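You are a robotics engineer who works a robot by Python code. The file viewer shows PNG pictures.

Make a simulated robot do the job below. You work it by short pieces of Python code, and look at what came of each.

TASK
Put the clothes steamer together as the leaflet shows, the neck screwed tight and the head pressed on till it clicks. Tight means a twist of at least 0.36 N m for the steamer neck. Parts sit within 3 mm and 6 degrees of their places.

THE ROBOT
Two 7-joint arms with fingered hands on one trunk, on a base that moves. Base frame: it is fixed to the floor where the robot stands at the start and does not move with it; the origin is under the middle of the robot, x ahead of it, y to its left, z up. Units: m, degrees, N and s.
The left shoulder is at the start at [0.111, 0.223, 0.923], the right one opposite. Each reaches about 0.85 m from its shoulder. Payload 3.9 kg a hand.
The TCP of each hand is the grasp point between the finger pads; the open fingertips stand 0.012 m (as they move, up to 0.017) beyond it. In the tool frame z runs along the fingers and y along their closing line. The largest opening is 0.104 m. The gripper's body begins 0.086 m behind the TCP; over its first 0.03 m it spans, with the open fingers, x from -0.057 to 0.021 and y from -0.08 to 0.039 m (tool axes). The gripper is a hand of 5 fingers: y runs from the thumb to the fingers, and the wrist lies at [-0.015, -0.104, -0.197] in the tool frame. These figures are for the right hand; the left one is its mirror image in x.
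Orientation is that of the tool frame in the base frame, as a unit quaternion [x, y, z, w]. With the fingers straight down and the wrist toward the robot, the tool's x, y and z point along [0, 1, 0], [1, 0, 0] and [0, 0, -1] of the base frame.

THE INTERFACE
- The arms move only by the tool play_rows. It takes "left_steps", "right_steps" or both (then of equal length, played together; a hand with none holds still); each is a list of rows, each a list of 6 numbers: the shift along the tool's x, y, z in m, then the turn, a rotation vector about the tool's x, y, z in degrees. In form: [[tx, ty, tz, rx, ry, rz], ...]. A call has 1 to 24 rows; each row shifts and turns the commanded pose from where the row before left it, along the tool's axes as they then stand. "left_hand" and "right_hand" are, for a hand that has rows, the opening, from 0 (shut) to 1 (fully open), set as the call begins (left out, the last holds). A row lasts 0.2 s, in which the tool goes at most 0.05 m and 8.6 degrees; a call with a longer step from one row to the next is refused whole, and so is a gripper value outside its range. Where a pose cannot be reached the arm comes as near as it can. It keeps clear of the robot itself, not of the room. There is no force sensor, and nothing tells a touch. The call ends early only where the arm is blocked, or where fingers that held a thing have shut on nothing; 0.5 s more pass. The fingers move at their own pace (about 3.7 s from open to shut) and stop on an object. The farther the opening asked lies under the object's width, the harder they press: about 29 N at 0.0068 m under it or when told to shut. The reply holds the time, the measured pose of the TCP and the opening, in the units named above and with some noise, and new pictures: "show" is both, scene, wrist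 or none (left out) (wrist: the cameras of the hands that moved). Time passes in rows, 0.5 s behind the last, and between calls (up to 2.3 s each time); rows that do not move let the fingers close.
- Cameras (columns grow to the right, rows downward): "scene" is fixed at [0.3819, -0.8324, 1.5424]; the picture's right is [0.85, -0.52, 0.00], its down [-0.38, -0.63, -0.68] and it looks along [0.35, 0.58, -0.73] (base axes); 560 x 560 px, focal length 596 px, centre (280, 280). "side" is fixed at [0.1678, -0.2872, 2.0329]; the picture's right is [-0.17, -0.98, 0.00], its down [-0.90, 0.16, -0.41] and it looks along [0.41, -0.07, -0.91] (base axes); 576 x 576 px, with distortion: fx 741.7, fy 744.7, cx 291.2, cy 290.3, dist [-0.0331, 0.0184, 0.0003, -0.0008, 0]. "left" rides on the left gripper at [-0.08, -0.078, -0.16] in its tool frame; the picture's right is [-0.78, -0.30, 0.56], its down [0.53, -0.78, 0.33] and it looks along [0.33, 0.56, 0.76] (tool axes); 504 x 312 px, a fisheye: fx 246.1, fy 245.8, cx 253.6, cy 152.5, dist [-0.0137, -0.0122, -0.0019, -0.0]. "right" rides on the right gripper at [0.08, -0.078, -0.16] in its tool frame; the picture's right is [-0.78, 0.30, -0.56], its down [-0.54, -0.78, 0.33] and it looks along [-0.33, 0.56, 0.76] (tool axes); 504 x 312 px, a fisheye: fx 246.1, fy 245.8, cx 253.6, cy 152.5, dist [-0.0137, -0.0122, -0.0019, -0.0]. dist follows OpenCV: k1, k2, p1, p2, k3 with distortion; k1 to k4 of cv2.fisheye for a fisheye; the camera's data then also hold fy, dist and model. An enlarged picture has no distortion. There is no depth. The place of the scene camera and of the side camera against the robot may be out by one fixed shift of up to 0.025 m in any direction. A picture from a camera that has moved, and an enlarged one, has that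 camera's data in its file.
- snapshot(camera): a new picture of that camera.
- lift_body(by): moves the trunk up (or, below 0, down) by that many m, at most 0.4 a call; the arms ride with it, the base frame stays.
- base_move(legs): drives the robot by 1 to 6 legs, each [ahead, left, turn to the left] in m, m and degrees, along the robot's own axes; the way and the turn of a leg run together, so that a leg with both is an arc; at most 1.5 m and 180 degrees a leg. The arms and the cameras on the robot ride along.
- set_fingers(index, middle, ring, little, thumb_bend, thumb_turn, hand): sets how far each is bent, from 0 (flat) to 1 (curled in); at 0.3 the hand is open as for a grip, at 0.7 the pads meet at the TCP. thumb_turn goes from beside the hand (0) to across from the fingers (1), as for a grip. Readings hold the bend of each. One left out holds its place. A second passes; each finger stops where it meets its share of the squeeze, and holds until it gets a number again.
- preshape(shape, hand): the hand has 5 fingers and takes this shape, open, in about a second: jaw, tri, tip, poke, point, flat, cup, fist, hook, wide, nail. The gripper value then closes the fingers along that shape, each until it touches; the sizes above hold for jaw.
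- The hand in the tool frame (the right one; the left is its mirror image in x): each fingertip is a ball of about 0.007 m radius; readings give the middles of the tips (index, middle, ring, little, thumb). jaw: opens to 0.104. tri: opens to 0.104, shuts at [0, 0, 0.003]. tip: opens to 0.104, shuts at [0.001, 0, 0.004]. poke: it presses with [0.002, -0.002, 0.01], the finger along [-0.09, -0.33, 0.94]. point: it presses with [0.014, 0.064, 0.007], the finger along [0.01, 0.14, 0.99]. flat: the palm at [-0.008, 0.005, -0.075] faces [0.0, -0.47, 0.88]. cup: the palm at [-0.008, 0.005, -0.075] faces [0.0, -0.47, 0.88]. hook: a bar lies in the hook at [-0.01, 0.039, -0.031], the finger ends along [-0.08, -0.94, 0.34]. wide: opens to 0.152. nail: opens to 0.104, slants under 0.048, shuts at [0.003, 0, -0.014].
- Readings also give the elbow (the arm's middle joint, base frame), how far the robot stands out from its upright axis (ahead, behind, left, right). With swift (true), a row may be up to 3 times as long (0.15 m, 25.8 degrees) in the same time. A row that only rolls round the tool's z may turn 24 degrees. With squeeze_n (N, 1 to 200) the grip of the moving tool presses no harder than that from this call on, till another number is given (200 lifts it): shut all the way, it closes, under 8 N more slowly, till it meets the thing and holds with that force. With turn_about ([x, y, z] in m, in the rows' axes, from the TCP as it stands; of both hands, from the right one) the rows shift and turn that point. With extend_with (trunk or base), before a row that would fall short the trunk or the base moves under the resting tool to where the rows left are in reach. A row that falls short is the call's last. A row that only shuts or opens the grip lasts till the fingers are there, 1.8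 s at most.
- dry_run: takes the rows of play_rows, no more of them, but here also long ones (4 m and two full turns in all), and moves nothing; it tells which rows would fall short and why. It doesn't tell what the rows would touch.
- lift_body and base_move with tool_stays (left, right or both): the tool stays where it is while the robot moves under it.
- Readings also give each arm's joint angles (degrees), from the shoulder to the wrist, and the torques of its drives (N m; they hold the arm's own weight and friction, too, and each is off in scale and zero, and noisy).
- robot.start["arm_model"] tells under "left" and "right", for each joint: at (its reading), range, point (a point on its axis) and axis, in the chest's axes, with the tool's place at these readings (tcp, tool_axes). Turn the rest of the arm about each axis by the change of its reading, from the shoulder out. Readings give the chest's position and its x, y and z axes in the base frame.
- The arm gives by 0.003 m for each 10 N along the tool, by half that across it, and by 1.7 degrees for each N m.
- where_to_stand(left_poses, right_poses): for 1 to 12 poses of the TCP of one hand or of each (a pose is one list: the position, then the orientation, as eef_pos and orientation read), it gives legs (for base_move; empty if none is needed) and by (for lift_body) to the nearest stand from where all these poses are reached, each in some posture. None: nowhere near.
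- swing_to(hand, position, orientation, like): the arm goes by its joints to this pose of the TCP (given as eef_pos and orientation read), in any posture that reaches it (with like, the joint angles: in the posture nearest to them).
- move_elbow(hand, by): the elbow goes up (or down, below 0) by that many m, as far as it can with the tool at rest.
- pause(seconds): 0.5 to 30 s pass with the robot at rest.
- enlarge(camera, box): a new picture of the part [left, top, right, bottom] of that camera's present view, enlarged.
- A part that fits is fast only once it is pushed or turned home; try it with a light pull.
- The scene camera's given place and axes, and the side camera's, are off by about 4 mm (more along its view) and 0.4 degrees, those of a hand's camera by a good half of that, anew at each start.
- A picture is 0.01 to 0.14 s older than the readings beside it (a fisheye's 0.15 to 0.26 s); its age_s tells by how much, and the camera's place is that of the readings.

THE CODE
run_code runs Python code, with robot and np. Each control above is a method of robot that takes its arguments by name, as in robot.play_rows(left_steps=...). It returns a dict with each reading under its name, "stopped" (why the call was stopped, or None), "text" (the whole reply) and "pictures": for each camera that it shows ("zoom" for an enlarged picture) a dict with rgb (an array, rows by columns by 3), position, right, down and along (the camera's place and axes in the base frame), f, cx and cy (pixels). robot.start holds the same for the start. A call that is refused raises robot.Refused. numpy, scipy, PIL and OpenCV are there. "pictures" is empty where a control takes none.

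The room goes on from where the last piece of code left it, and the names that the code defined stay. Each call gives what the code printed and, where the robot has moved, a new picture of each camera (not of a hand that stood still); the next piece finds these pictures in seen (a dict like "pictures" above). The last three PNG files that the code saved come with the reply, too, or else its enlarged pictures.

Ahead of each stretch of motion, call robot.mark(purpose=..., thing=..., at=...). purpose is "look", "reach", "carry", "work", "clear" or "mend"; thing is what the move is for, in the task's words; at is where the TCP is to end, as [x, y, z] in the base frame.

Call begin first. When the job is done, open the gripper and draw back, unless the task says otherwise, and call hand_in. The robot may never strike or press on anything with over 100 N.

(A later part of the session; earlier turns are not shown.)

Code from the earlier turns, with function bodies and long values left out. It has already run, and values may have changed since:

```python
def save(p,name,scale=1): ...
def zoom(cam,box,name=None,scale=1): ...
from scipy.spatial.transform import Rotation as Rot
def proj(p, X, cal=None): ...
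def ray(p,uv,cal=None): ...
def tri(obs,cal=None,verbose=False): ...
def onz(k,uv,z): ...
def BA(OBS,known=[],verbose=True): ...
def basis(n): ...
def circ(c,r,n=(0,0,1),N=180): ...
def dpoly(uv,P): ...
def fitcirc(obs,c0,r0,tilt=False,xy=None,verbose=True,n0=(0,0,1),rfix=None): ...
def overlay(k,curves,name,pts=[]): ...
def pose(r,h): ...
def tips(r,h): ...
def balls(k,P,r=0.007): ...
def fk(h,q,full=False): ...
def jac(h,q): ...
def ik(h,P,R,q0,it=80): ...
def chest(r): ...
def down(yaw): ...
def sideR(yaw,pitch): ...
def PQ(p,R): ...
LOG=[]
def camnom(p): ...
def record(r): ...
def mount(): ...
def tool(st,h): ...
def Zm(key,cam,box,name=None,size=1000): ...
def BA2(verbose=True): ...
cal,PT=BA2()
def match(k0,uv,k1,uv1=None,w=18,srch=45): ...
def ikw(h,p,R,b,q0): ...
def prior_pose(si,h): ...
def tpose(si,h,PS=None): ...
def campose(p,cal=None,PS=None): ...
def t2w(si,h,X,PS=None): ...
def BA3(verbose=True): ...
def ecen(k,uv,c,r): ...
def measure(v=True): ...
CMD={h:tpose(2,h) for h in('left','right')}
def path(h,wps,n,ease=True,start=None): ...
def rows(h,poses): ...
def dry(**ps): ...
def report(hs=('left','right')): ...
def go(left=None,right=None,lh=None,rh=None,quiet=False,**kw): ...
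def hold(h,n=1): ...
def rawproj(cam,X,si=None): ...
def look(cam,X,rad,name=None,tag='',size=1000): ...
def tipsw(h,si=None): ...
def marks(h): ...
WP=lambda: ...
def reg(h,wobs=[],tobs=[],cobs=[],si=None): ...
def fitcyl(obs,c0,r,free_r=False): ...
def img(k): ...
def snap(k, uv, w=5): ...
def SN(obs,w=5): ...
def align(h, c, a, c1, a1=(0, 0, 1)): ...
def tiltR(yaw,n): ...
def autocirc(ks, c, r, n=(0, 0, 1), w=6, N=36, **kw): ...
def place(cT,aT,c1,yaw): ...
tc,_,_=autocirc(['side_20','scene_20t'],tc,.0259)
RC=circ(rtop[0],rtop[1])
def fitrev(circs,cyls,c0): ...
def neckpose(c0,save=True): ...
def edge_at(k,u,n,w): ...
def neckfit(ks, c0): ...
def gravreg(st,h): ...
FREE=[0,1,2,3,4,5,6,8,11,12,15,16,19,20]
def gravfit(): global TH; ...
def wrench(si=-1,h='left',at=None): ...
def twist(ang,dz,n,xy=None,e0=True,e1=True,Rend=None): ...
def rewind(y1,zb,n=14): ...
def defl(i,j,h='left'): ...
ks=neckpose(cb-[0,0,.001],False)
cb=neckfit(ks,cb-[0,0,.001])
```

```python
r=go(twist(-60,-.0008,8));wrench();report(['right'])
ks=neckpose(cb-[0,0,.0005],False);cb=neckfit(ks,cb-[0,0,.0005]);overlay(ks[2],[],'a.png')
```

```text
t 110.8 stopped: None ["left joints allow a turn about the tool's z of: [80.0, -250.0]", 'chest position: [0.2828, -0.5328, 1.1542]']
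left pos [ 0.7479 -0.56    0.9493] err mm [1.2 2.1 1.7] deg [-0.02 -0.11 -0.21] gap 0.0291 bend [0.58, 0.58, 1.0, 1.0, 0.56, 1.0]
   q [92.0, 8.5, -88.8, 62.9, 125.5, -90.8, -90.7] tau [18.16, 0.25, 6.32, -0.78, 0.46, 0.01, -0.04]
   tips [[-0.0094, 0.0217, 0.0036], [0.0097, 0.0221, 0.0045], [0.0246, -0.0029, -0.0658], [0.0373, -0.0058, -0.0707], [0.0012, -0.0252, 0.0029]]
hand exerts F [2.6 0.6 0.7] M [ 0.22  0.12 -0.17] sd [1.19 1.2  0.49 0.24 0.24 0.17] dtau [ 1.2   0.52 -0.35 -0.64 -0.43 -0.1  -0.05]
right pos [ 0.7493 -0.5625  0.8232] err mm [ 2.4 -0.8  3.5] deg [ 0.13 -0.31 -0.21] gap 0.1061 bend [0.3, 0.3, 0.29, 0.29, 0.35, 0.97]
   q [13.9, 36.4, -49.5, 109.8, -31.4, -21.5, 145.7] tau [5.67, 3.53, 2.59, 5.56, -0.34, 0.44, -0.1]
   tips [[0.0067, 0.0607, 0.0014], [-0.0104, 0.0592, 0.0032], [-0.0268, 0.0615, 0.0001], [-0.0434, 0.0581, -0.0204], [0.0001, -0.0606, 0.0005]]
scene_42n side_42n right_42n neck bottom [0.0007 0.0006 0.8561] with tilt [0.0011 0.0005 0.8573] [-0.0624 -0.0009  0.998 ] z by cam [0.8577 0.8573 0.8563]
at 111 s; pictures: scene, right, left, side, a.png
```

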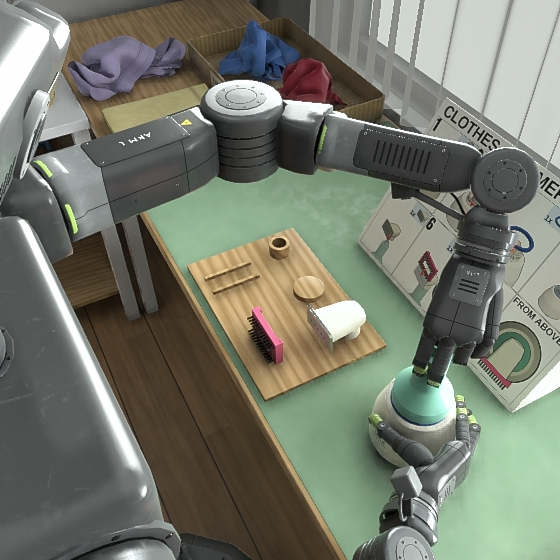

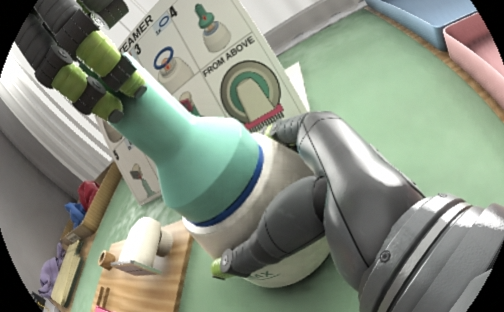

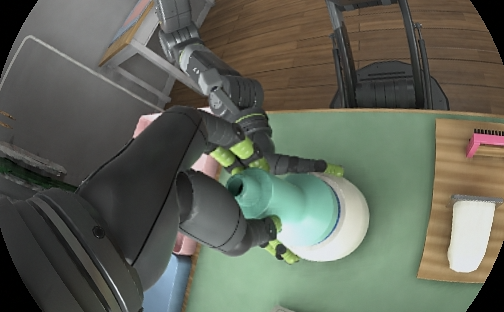

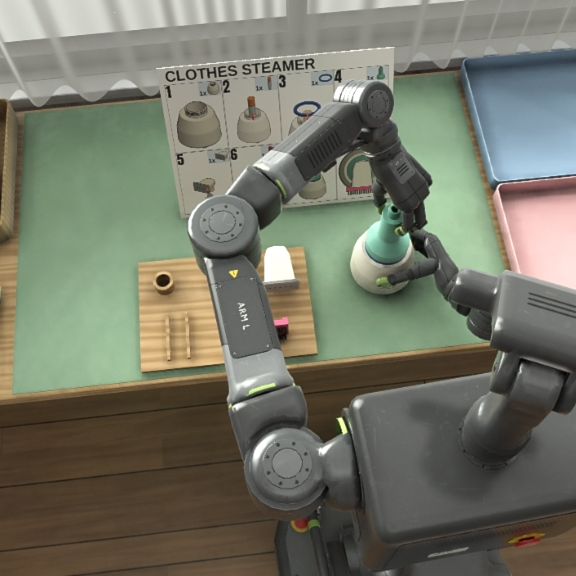

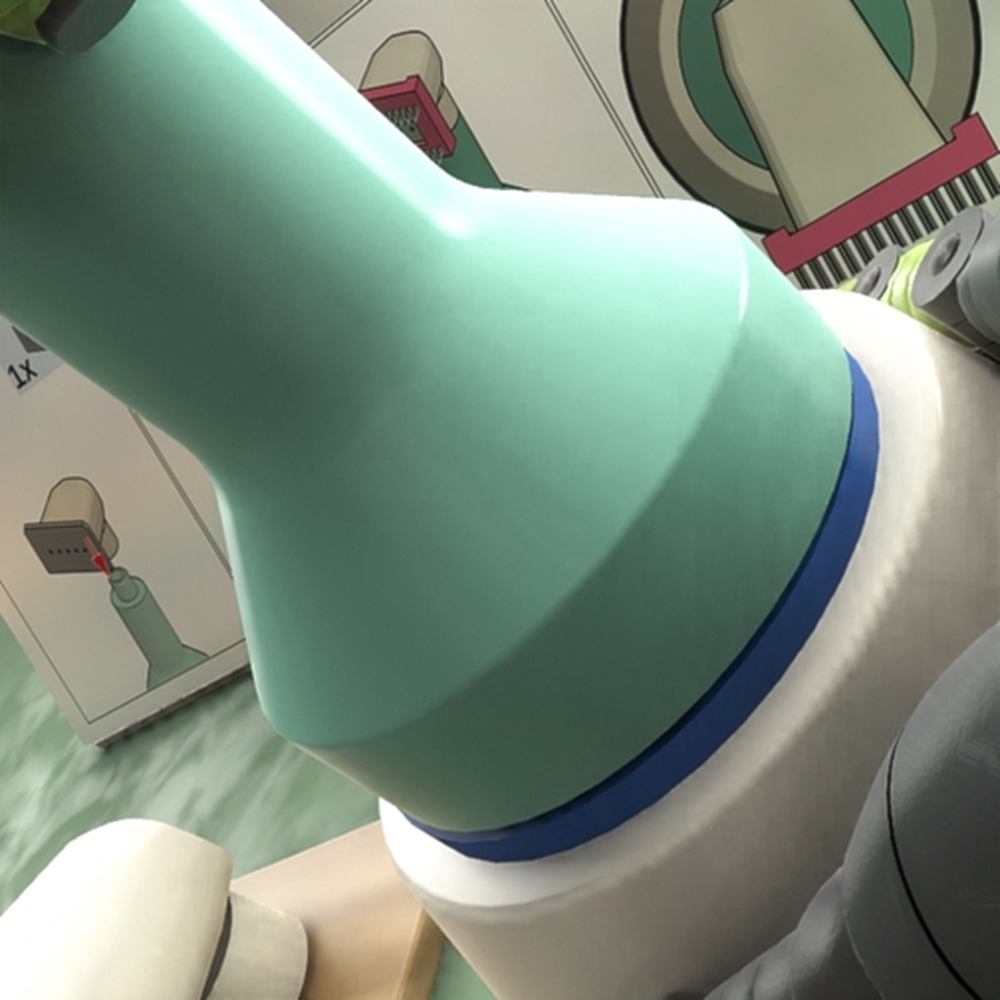

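```python
r=go(hold('left',1),hold('right',1),lh=0.55,rh=0.55,squeeze_n=18,quiet=True);FREE.append(len(LOG)-1)
p,R=CMD['left'];XY=np.array([.7467,-.5620])
r=go(twist(185,.8563+.0915-p[2],12,xy=XY,Rend=down(40)));FREE.append(len(LOG)-1);gravfit();report(['right'])
k=look('side',tc-[0,0,.04],.09,tag='t');overlay(k,[RC],'a.png',[PT['maxL'],PT['maxR']])
k=look('scene',tc-[0,0,.04],.09,tag='t');overlay(k,[RC],'b.png',[PT['maxL'],PT['maxR']])
```

```text
t 115.5 stopped: None ["left joints allow a turn about the tool's z of: [270.0, -60.0]", 'chest position: [0.2825, -0.5331, 1.1544]']
left pos [ 0.7481 -0.5605  0.9496] err mm [1.4 1.5 1.8] deg [-0.   -0.29 -0.09] gap 0.0581 bend [0.48, 0.48, 0.95, 0.96, 0.48, 1.0]
   q [109.6, -0.1, -108.0, 95.2, 77.7, -96.2, 133.3] tau [15.19, 1.54, 5.97, -1.69, -0.58, -0.22, 0.01]
   tips [[-0.0081, 0.0369, 0.0042], [0.0085, 0.0357, 0.0041], [0.0249, -0.0061, -0.0548], [0.0352, -0.0086, -0.0614], [-0.0002, -0.0379, 0.0034]]
grav res [0.4103 0.5632 0.174  0.1707 0.0564 0.0342 0.0182]
right pos [ 0.7492 -0.5625  0.8236] err mm [ 2.3 -0.9  3.9] deg [ 0.22 -0.36 -0.26] gap 0.0976 bend [0.29, 0.3, 0.29, 0.29, 0.35, 0.97]
   q [13.8, 36.3, -49.5, 109.8, -31.5, -21.5, 145.8] tau [6.18, 3.72, 2.1, 5.03, -0.25, 0.36, -0.21]
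   tips [[0.0067, 0.0607, 0.0014], [-0.0104, 0.0592, 0.0032], [-0.026, 0.0599, -0.0004], [-0.0432, 0.0587, -0.0197], [-0.0008, -0.0596, 0.001]]
side_44t scene_44t
at 115 s; pictures: scene, right, left, side, a.png, b.png
```

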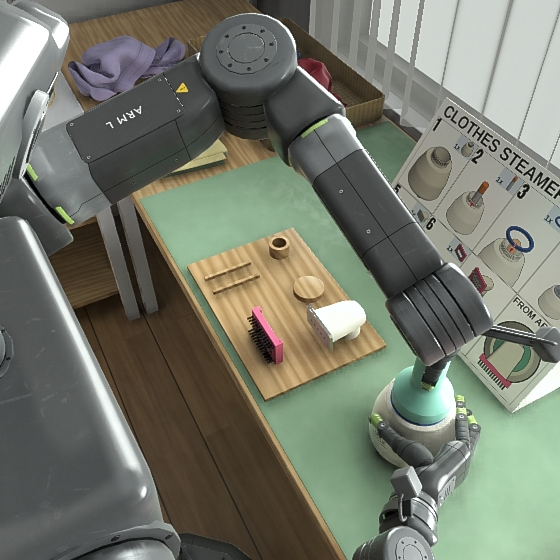

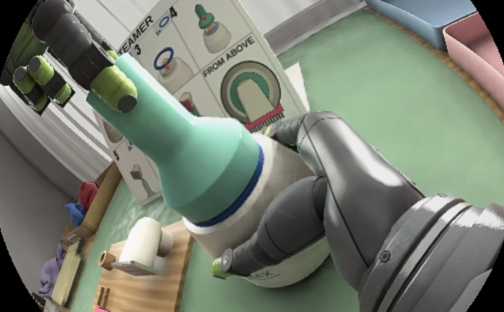

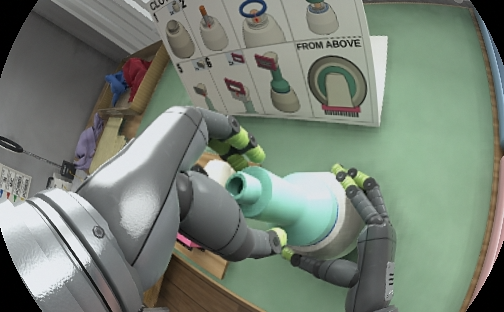

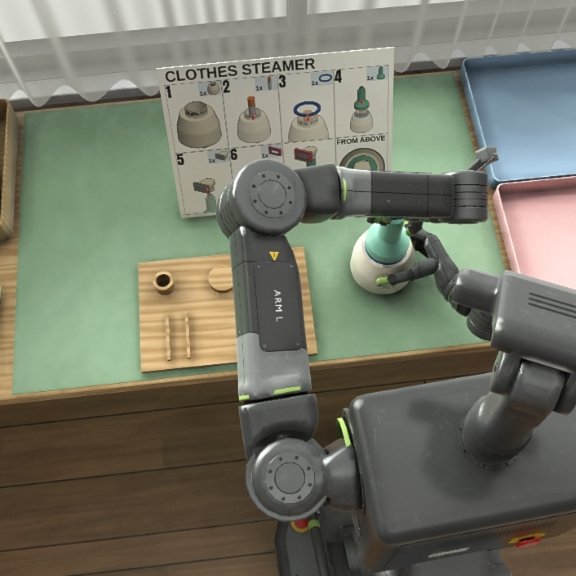

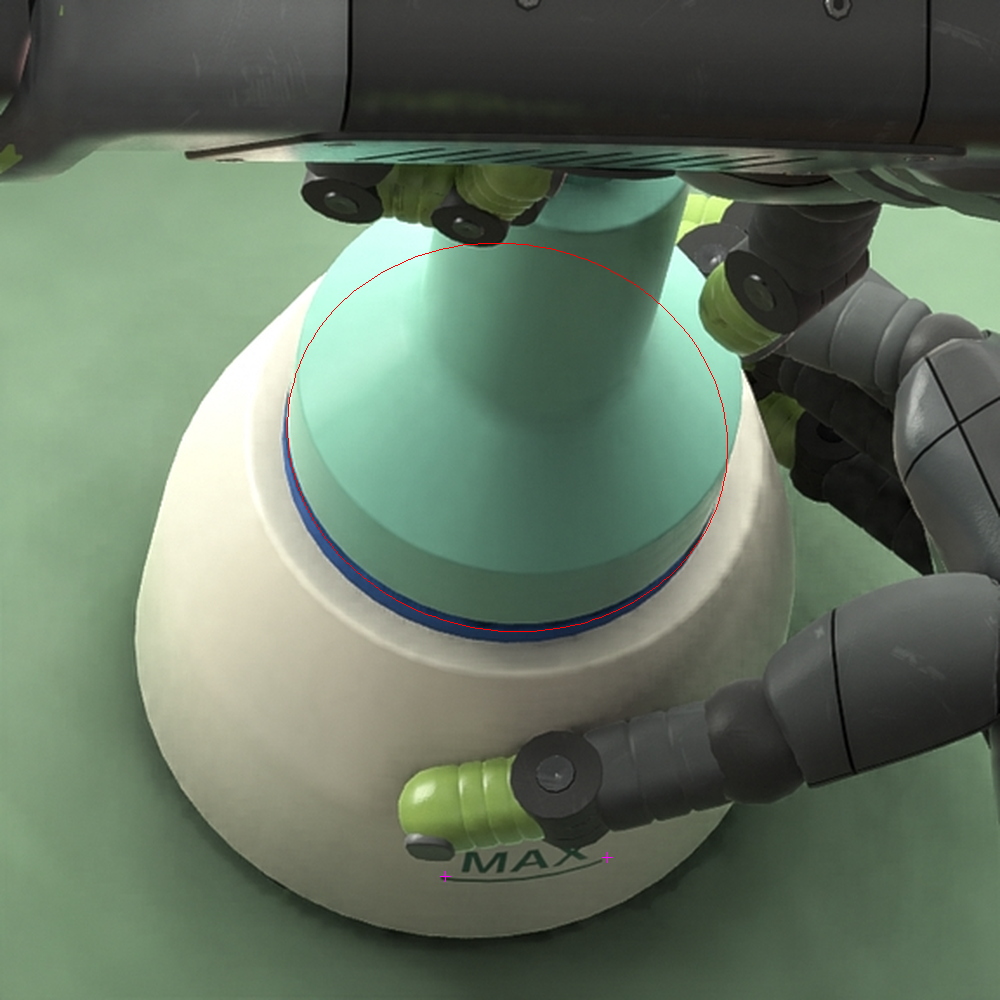

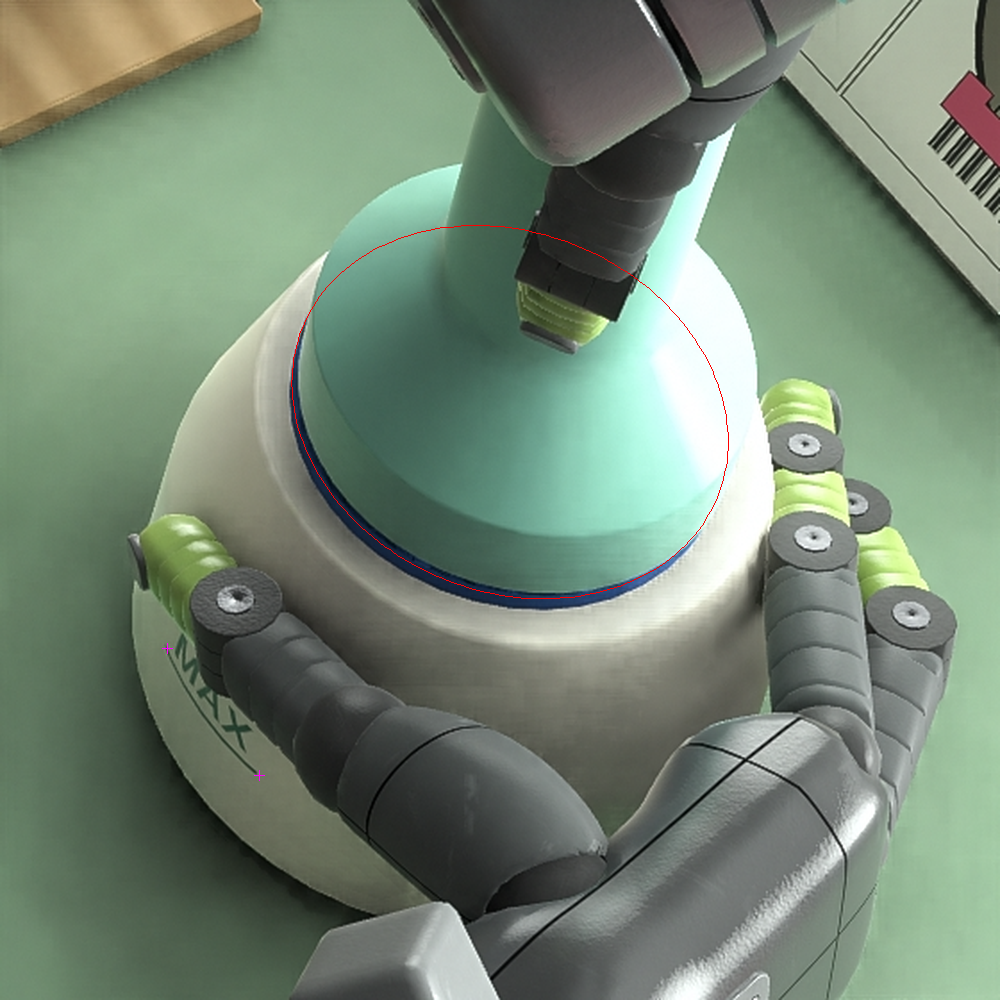

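```python
def yawerr(h='left'):
    p,R=prior_pose(len(LOG)-1,h);return np.degrees(Rot.from_matrix(R@CMD[h][1].T).as_rotvec())[2]
r=go(hold('left',1),lh=0.0,squeeze_n=25,quiet=True)
r=go(twist(-75,-.0008,11));wrench();report(['right'])
print('torque by give',yawerr()/1.7)
k=look('right',tc,.055,'a.png');k=look('left',CMD['left'][0],.06,'b.png')
```

```text
t 120.3 stopped: None ["left joints allow a turn about the tool's z of: [190.0, -140.0]", 'chest position: [0.2825, -0.5315, 1.155]']
left pos [ 0.749  -0.5608  0.9481] err mm [2.3 1.2 1.1] deg [ 0.12  0.03 -0.06] gap 0.0293 bend [0.58, 0.59, 1.0, 1.0, 0.56, 1.0]
   q [110.5, 21.6, -110.9, 110.4, 65.1, -51.0, 66.7] tau [14.02, -0.39, 7.27, -1.05, -0.4, 0.54, 0.03]
   tips [[-0.0093, 0.0218, 0.0042], [0.0086, 0.0216, 0.0035], [0.0251, -0.0043, -0.0657], [0.0376, -0.0061, -0.0697], [-0.0002, -0.0252, 0.0026]]
hand exerts F [-0.8 -1.3  0.1] M [ 0.13  0.14 -0.03] sd [0.58 1.36 0.66 0.25 0.14 0.1 ] dtau [-0.75 -0.39  0.47  0.52  0.23  0.24  0.02]
right pos [ 0.7494 -0.5627  0.8236] err mm [ 2.5 -1.   3.8] deg [ 0.18 -0.33 -0.29] gap 0.0976 bend [0.28, 0.3, 0.29, 0.29, 0.35, 0.97]
   q [13.7, 36.3, -49.4, 109.7, -31.6, -21.4, 145.9] tau [5.48, 2.94, 2.15, 5.06, -0.28, 0.38, -0.15]
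   tips [[0.0052, 0.0608, 0.0017], [-0.0111, 0.0592, 0.004], [-0.0271, 0.06, -0.0007], [-0.043, 0.0593, -0.0196], [0.0003, -0.0613, 0.0]]
torque by give -0.03746146368333314
right_46 left_46
at 120 s; pictures: scene, left, side, a.png, b.png
```

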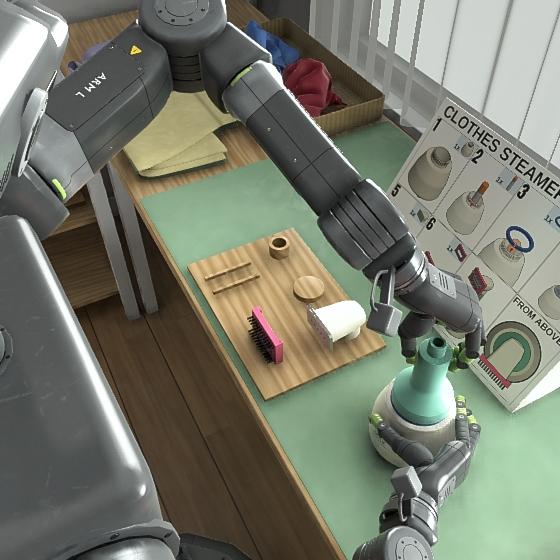

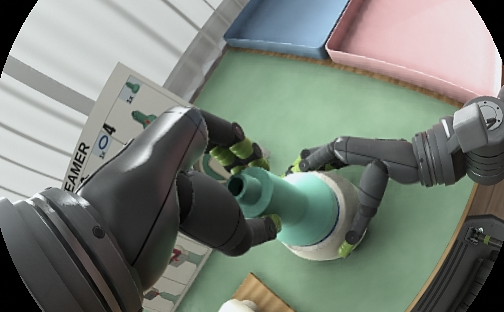

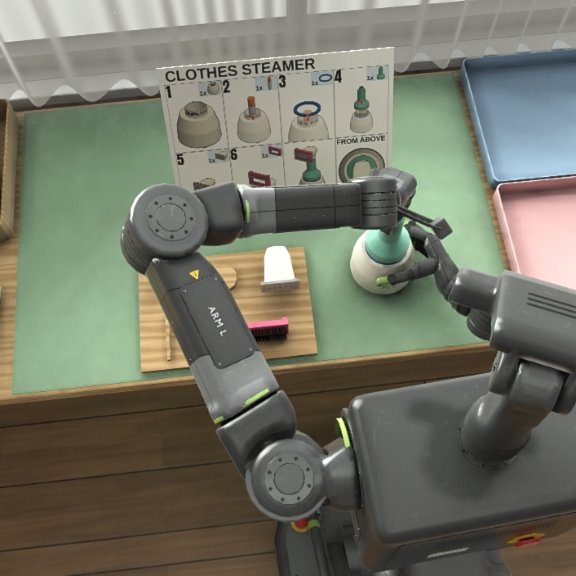

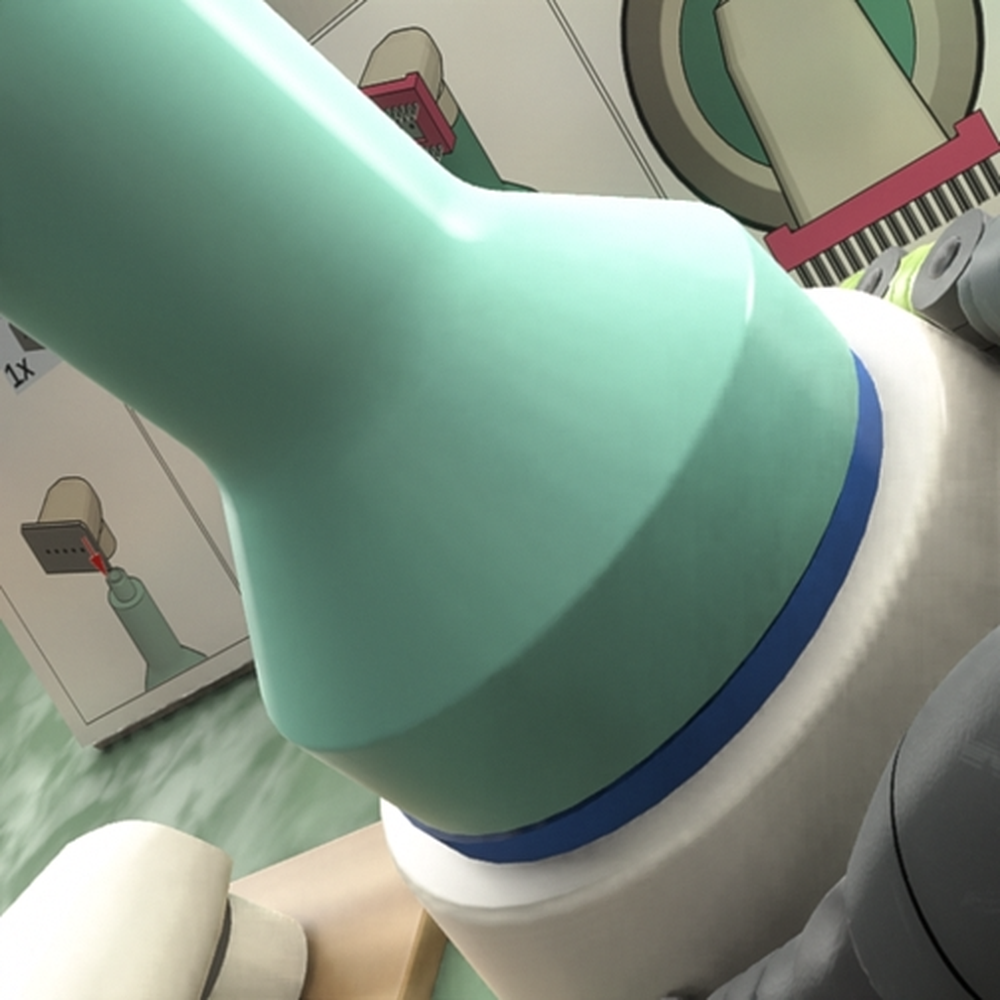

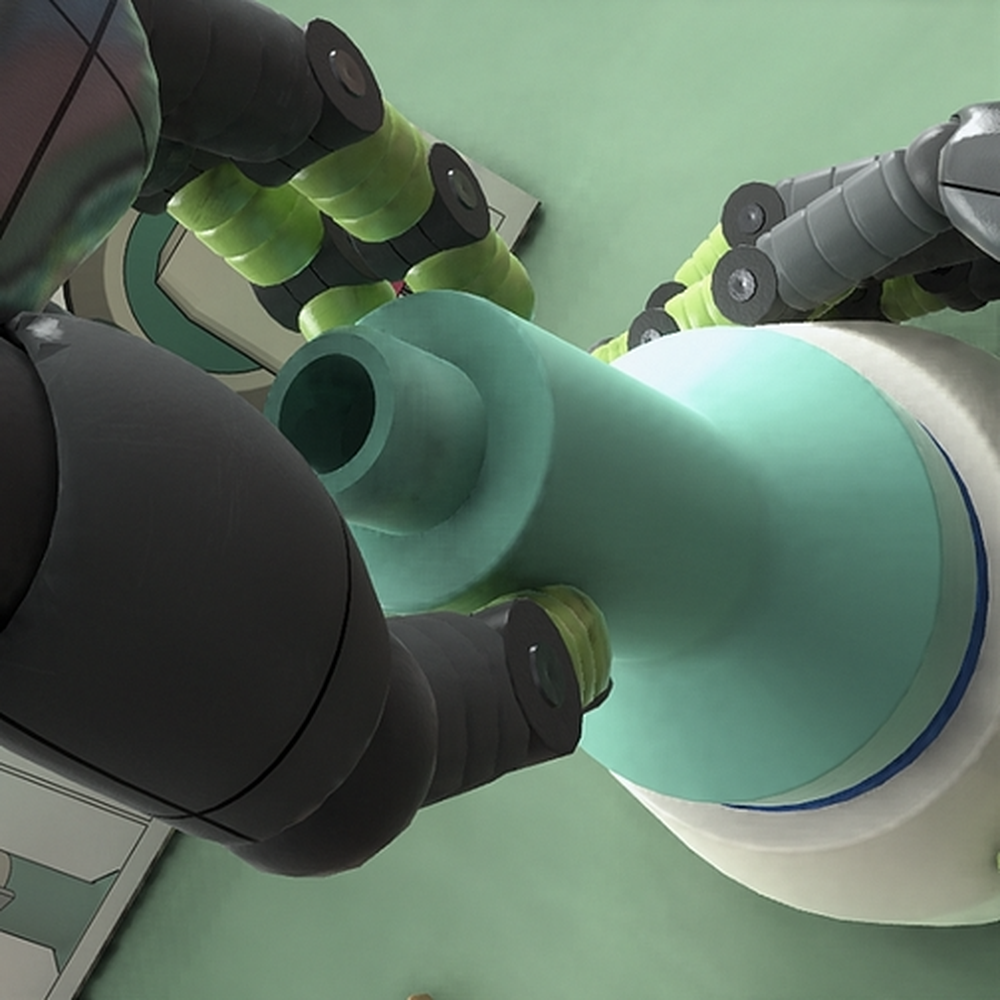

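```python
for i in range(3):
    r=go(twist(-25,-.0002,5));wrench();print('torque by give',round(yawerr()/1.7,2),'right',round(yawerr('right'),2),LOG[-1]['right_joint torques'])
    if yawerr()>0.3 or r['stopped']: break
k=look('side',tc-[0,0,.04],.09,tag='t');overlay(k,[RC],'a.png',[PT['maxL'],PT['maxR']]);k=look('left',CMD['left'][0],.06,'b.png')
```

```text
t 121.6 stopped: None ["left joints allow a turn about the tool's z of: [170.0, -170.0]", 'chest position: [0.2826, -0.5313, 1.1553]']
left pos [ 0.749  -0.5608  0.9477] err mm [2.3 1.2 0.9] deg [ 0.29 -0.04  0.21] gap 0.0292 bend [0.58, 0.59, 1.0, 1.0, 0.56, 1.0]
   q [109.6, 24.7, -111.4, 104.8, 85.8, -37.8, 24.9] tau [14.35, -1.61, 7.65, -1.28, -0.03, 0.93, 0.05]
   tips [[-0.0093, 0.0218, 0.0042], [0.0086, 0.0216, 0.0035], [0.0251, -0.0043, -0.0657], [0.0376, -0.0061, -0.0697], [-0.0002, -0.0252, 0.0026]]
hand exerts F [ 0.9 -3.7 -0.3] M [ 0.33  0.34 -0.14] sd [0.71 1.32 0.62 0.24 0.16 0.09] dtau [-0.58 -1.36  0.71  0.22  0.2   0.37  0.04]
torque by give 0.12 right -0.29 [5.78, 2.5, 2.38, 5.11, -0.4, 0.57, -0.14]
t 122.9 stopped: None ["left joints allow a turn about the tool's z of: [140.0, -190.0]", 'chest position: [0.2828, -0.5314, 1.1551]']
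left pos [ 0.7488 -0.5605  0.9475] err mm [2.1 1.5 0.9] deg [0.14 0.06 0.27] gap 0.0292 bend [0.58, 0.59, 1.0, 1.0, 0.56, 1.0]
   q [100.0, 25.6, -100.4, 94.9, 109.2, -47.0, -22.6] tau [15.36, -2.17, 7.77, -0.25, 0.72, 0.48, 0.07]
   tips [[-0.0093, 0.0218, 0.0042], [0.0086, 0.0216, 0.0035], [0.0251, -0.0043, -0.0657], [0.0376, -0.0061, -0.0697], [-0.0002, -0.0252, 0.0026]]
hand exerts F [ 0.2 -2.9  0.7] M [ 0.5   0.46 -0.3 ] sd [0.83 1.26 0.52 0.24 0.18 0.11] dtau [-0.16 -1.93  0.39  0.57  0.43 -0.1   0.06]
torque by give 0.16 right -0.31 [5.78, 3.23, 2.29, 5.0, -0.26, 0.49, -0.11]
t 124.3 stopped: None ["left joints allow a turn about the tool's z of: [120.0, -220.0]", 'chest position: [0.2835, -0.5324, 1.1544]']
left pos [ 0.7498 -0.5614  0.9471] err mm [3.1 0.6 0.7] deg [-0.08 -0.25  0.08] gap 0.0289 bend [0.58, 0.59, 1.0, 1.0, 0.56, 1.0]
   q [94.5, 20.5, -93.1, 82.2, 121.4, -64.1, -56.1] tau [15.54, -2.61, 7.61, 0.47, 1.53, -0.07, -0.07]
   tips [[-0.0093, 0.0218, 0.0042], [0.0095, 0.0222, 0.003], [0.0251, -0.0043, -0.0657], [0.0376, -0.0061, -0.0697], [-0.0017, -0.025, 0.0031]]
hand exerts F [ 0.4 -2.6  0.6] M [ 0.28  0.91 -0.8 ] sd [0.97 1.2  0.49 0.24 0.2  0.15] dtau [-0.74 -2.41  0.27  0.88  0.86 -0.47 -0.08]
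torque by give 0.05 right -0.23 [5.8, 3.51, 2.61, 5.08, -0.33, 0.27, -0.23]
side_49t left_49
at 124 s; pictures: scene, left, side, a.png, b.png
```

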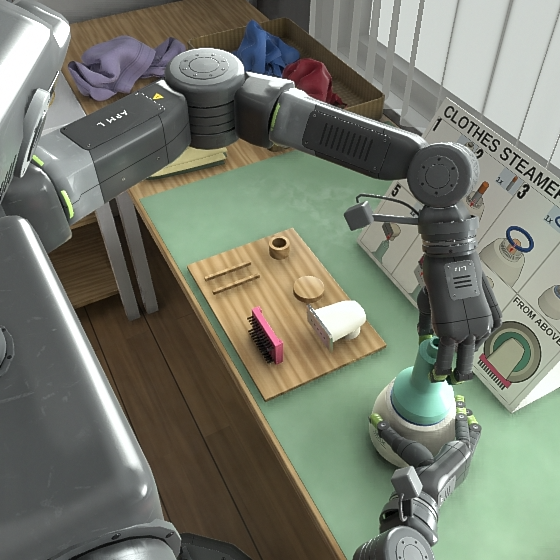

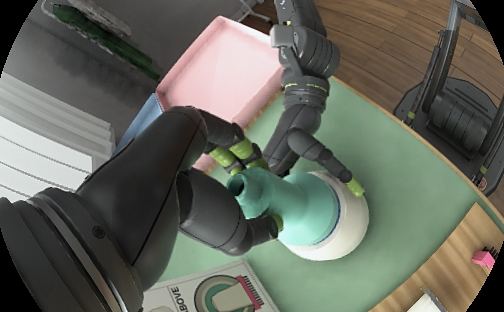

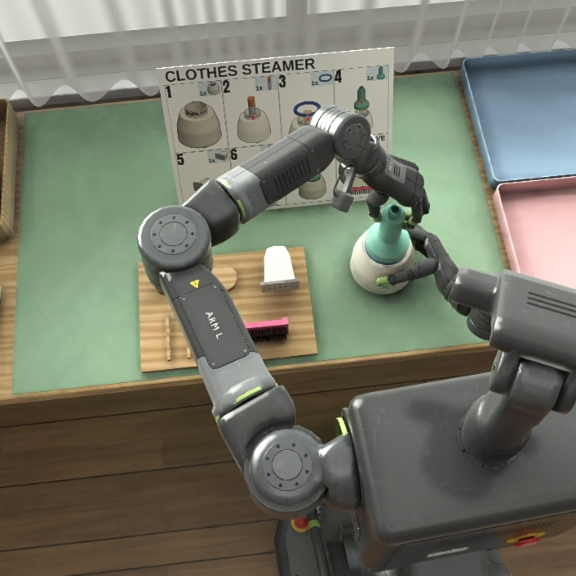

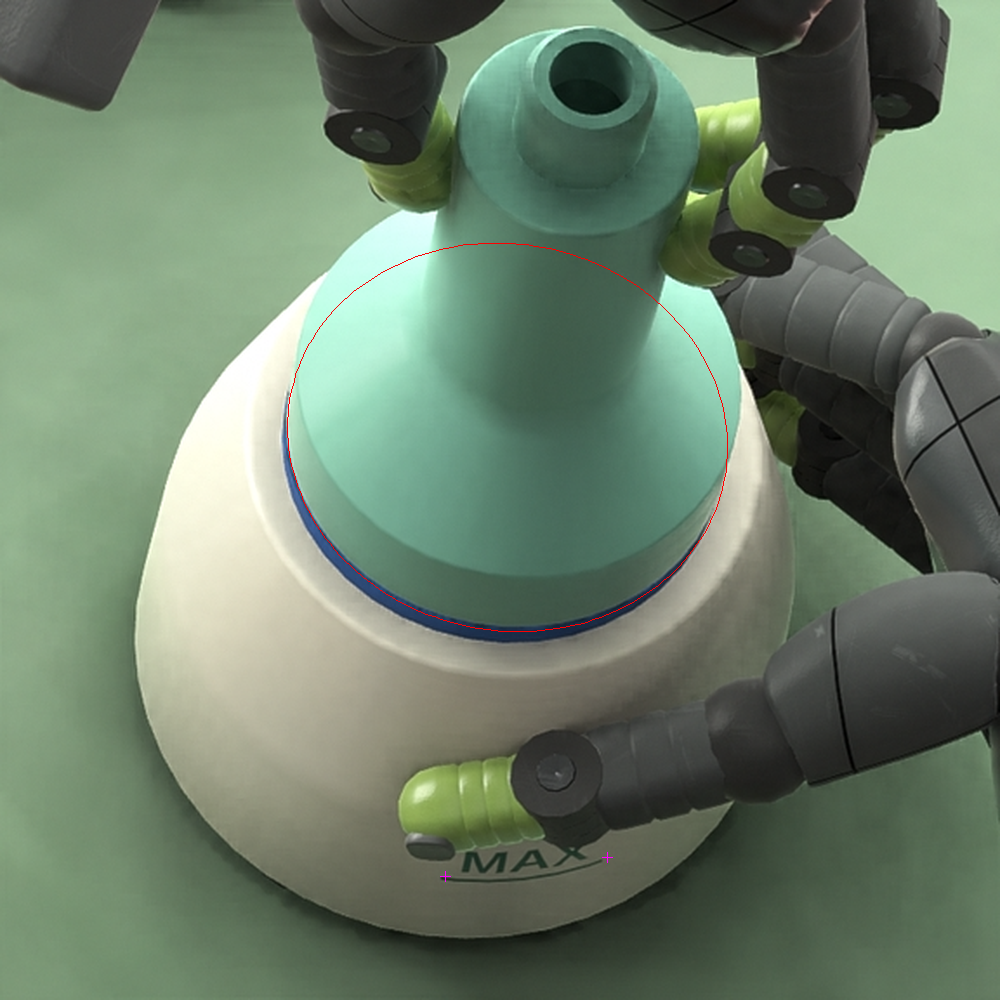

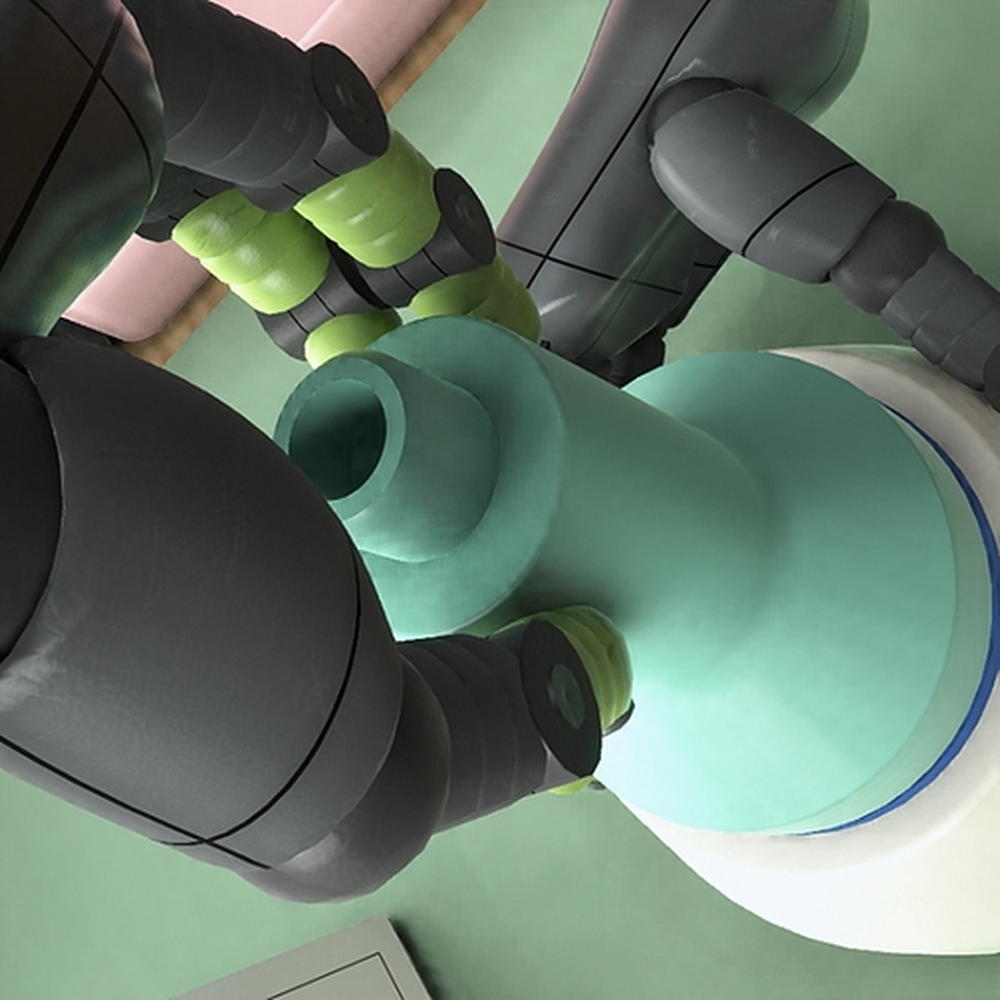

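```python
def fingerview(tag=''):
    key='left_%df%s'%(len(LOG)-1,tag);Zm(key,'left',[205,125,325,245]);return key
kf0=fingerview()
r=go(twist(-20,-.0002,5));wrench();print('torque by give',round(yawerr()/1.7,2),'right',round(yawerr('right'),2),LOG[-1]['right_joint torques'])
kf1=fingerview();overlay(kf0,[],'a.png');overlay(kf1,[],'b.png');look('right',tc,.055,'c.png')
```

```text
t 125.6 stopped: None ["left joints allow a turn about the tool's z of: [100.0, -240.0]", 'chest position: [0.2831, -0.5323, 1.1547]']
left pos [ 0.7489 -0.5616  0.9481] err mm [2.2 0.4 1.9] deg [-0.18 -0.1   0.91] gap 0.0286 bend [0.59, 0.6, 1.0, 1.0, 0.56, 0.98]
   q [92.7, 14.4, -90.6, 71.6, 125.6, -78.4, -76.0] tau [17.07, -2.57, 6.86, 0.73, 1.42, -0.15, -0.24]
   tips [[-0.01, 0.0221, 0.0038], [0.0115, 0.0214, 0.0031], [0.0251, -0.0043, -0.0657], [0.0376, -0.0061, -0.0697], [-0.0056, -0.0243, 0.003]]
hand exerts F [-0.2 -2.5  0.3] M [ 0.29  0.46 -0.7 ] sd [1.09 1.18 0.48 0.24 0.22 0.17] dtau [ 0.3  -2.33 -0.19  0.97  0.59 -0.39 -0.25]
torque by give 0.54 right -0.53 [6.74, 3.64, 2.74, 4.7, -0.28, 0.39, -0.18]
right_50
at 126 s; pictures: scene, left, side, a.png, b.png, c.png
```

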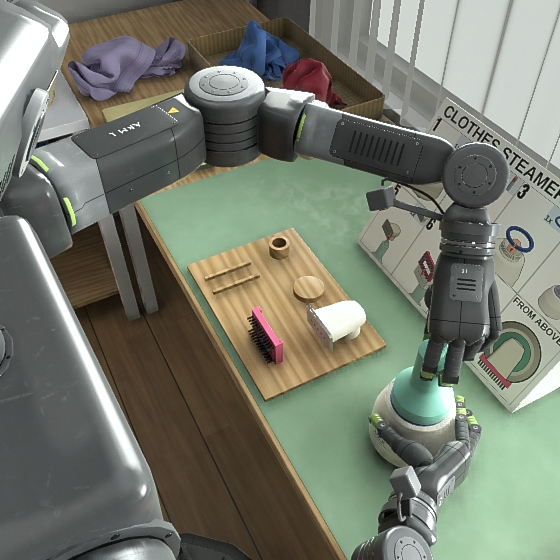

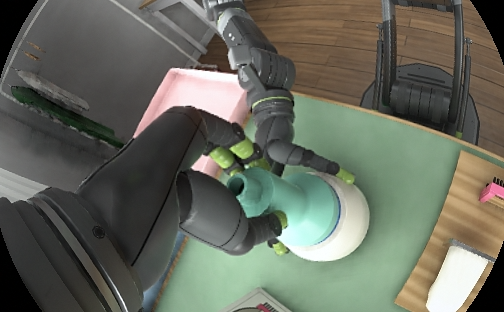

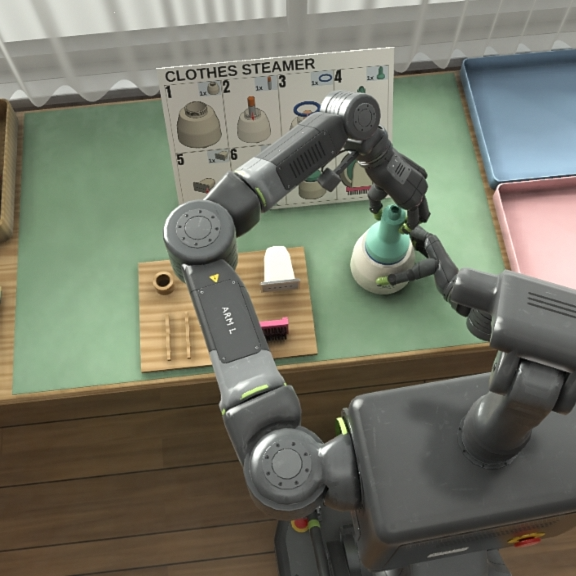

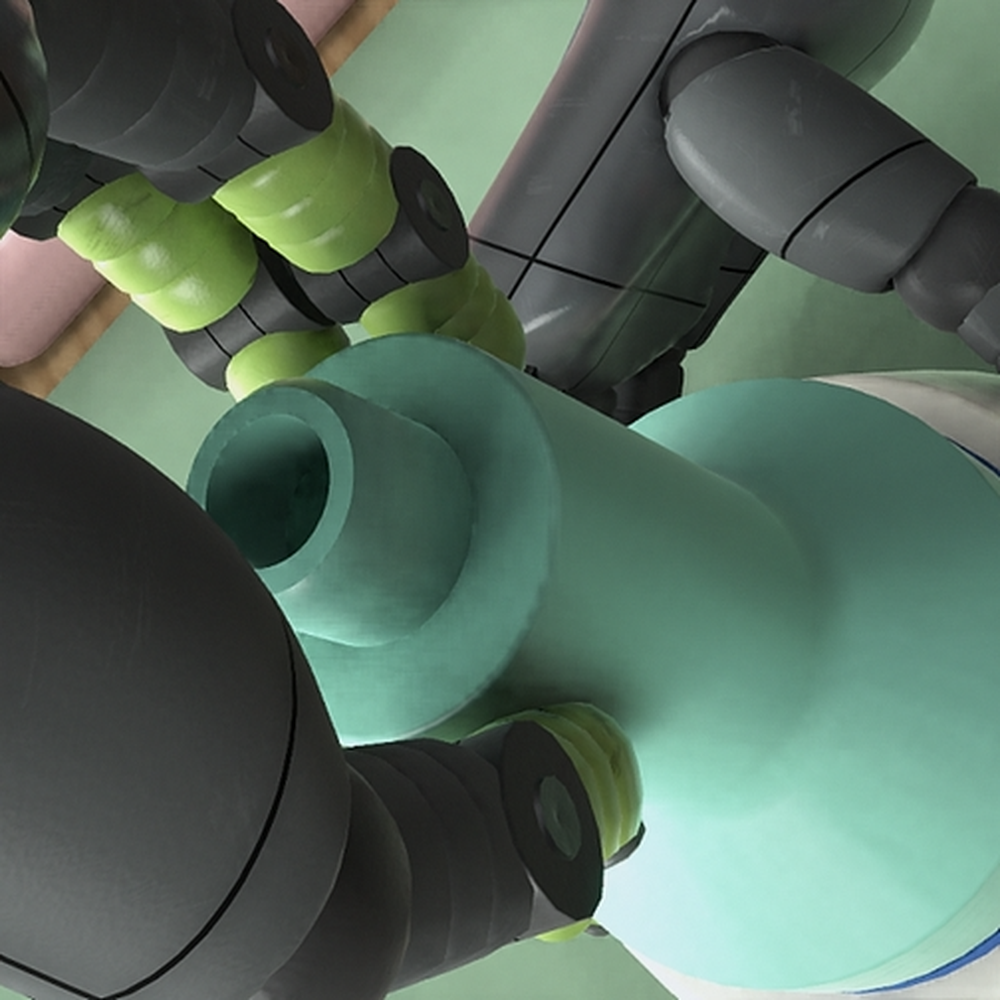

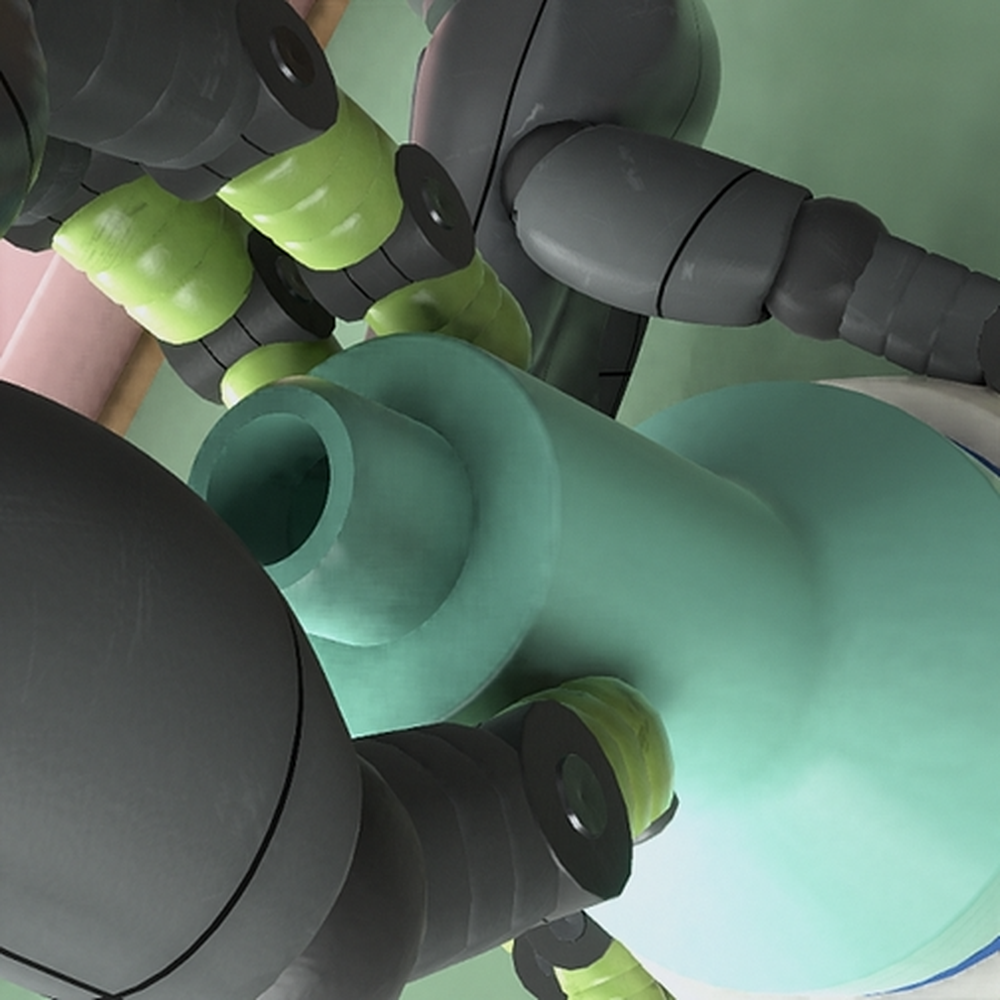

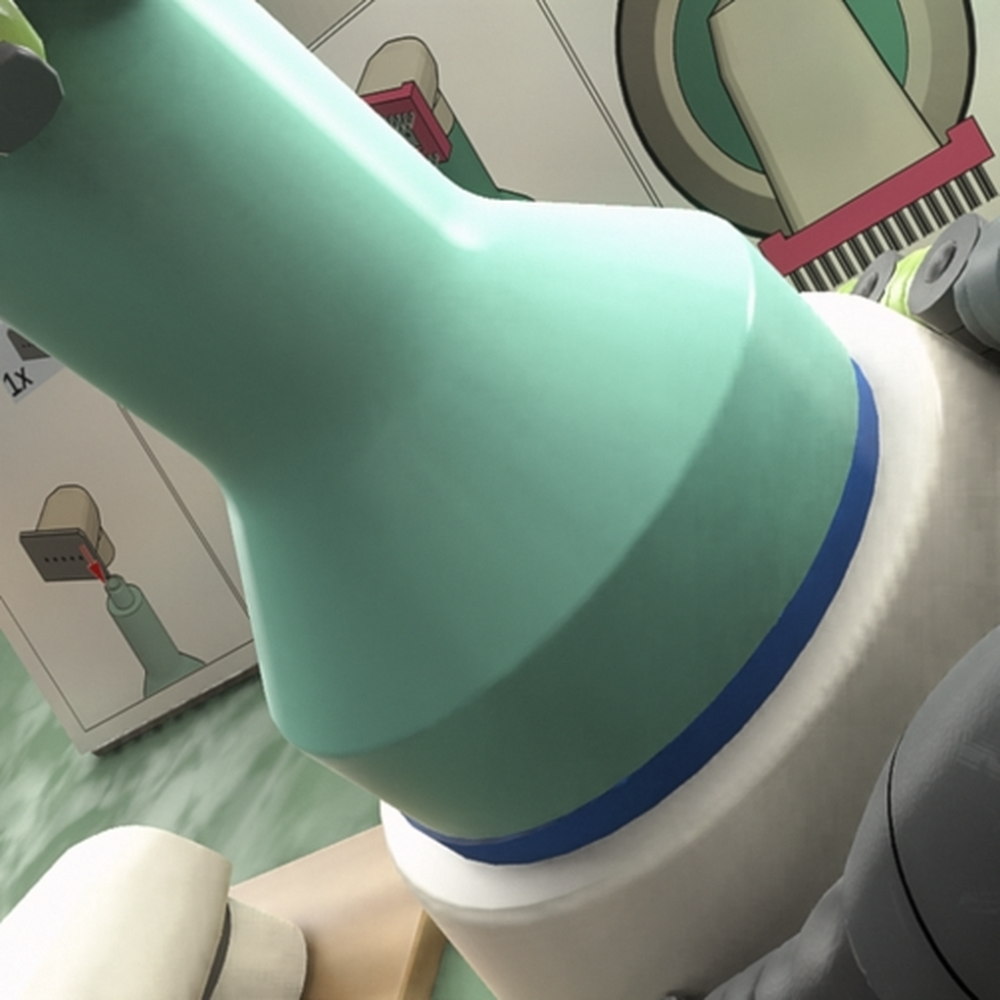

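```python
r=go(twist(-12,0,4));wrench();print('torque by give',round(yawerr()/1.7,2),'right',round(yawerr('right'),2),LOG[-1]['right_joint torques'])
kf2=fingerview();overlay(kf2,[],'a.png')
k=look('side',tc-[0,0,.04],.09,tag='t');overlay(k,[RC],'b.png',[PT['maxL'],PT['maxR']])
iload=len(LOG)-1;rawload=robot.snapshot(camera='left')['pictures']['left']['rgb']
Zm('left_far0','left',[20,20,200,160]);Zm('left_far0b','left',[300,0,450,120])
```

```text
t 126.9 stopped: None ["left joints allow a turn about the tool's z of: [90.0, -250.0]", 'chest position: [0.2825, -0.5297, 1.1539]']
left pos [ 0.7475 -0.5586  0.9478] err mm [0.8 3.4 1.6] deg [0.01 0.06 1.02] gap 0.0295 bend [0.6, 0.59, 1.0, 1.0, 0.56, 1.0]
   q [92.0, 10.2, -89.4, 65.1, 125.9, -87.7, -87.0] tau [17.45, -3.75, 7.54, 0.04, 1.25, 0.5, -0.4]
   tips [[-0.0093, 0.0199, 0.0044], [0.0118, 0.0223, 0.0024], [0.0251, -0.0043, -0.0657], [0.0376, -0.0061, -0.0697], [-0.0048, -0.0227, 0.0019]]
hand exerts F [ 4.2 -6.1  0.7] M [ 0.59  0.74 -0.9 ] sd [1.17 1.19 0.49 0.24 0.24 0.17] dtau [ 0.49 -3.45  0.77  0.19  0.37  0.36 -0.41]
torque by give 0.6 right -1.19 [5.41, 2.33, 2.3, 5.56, -0.48, 0.67, -0.29]
side_51t
at 127 s; pictures: scene, left, side, a.png, b.png
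```

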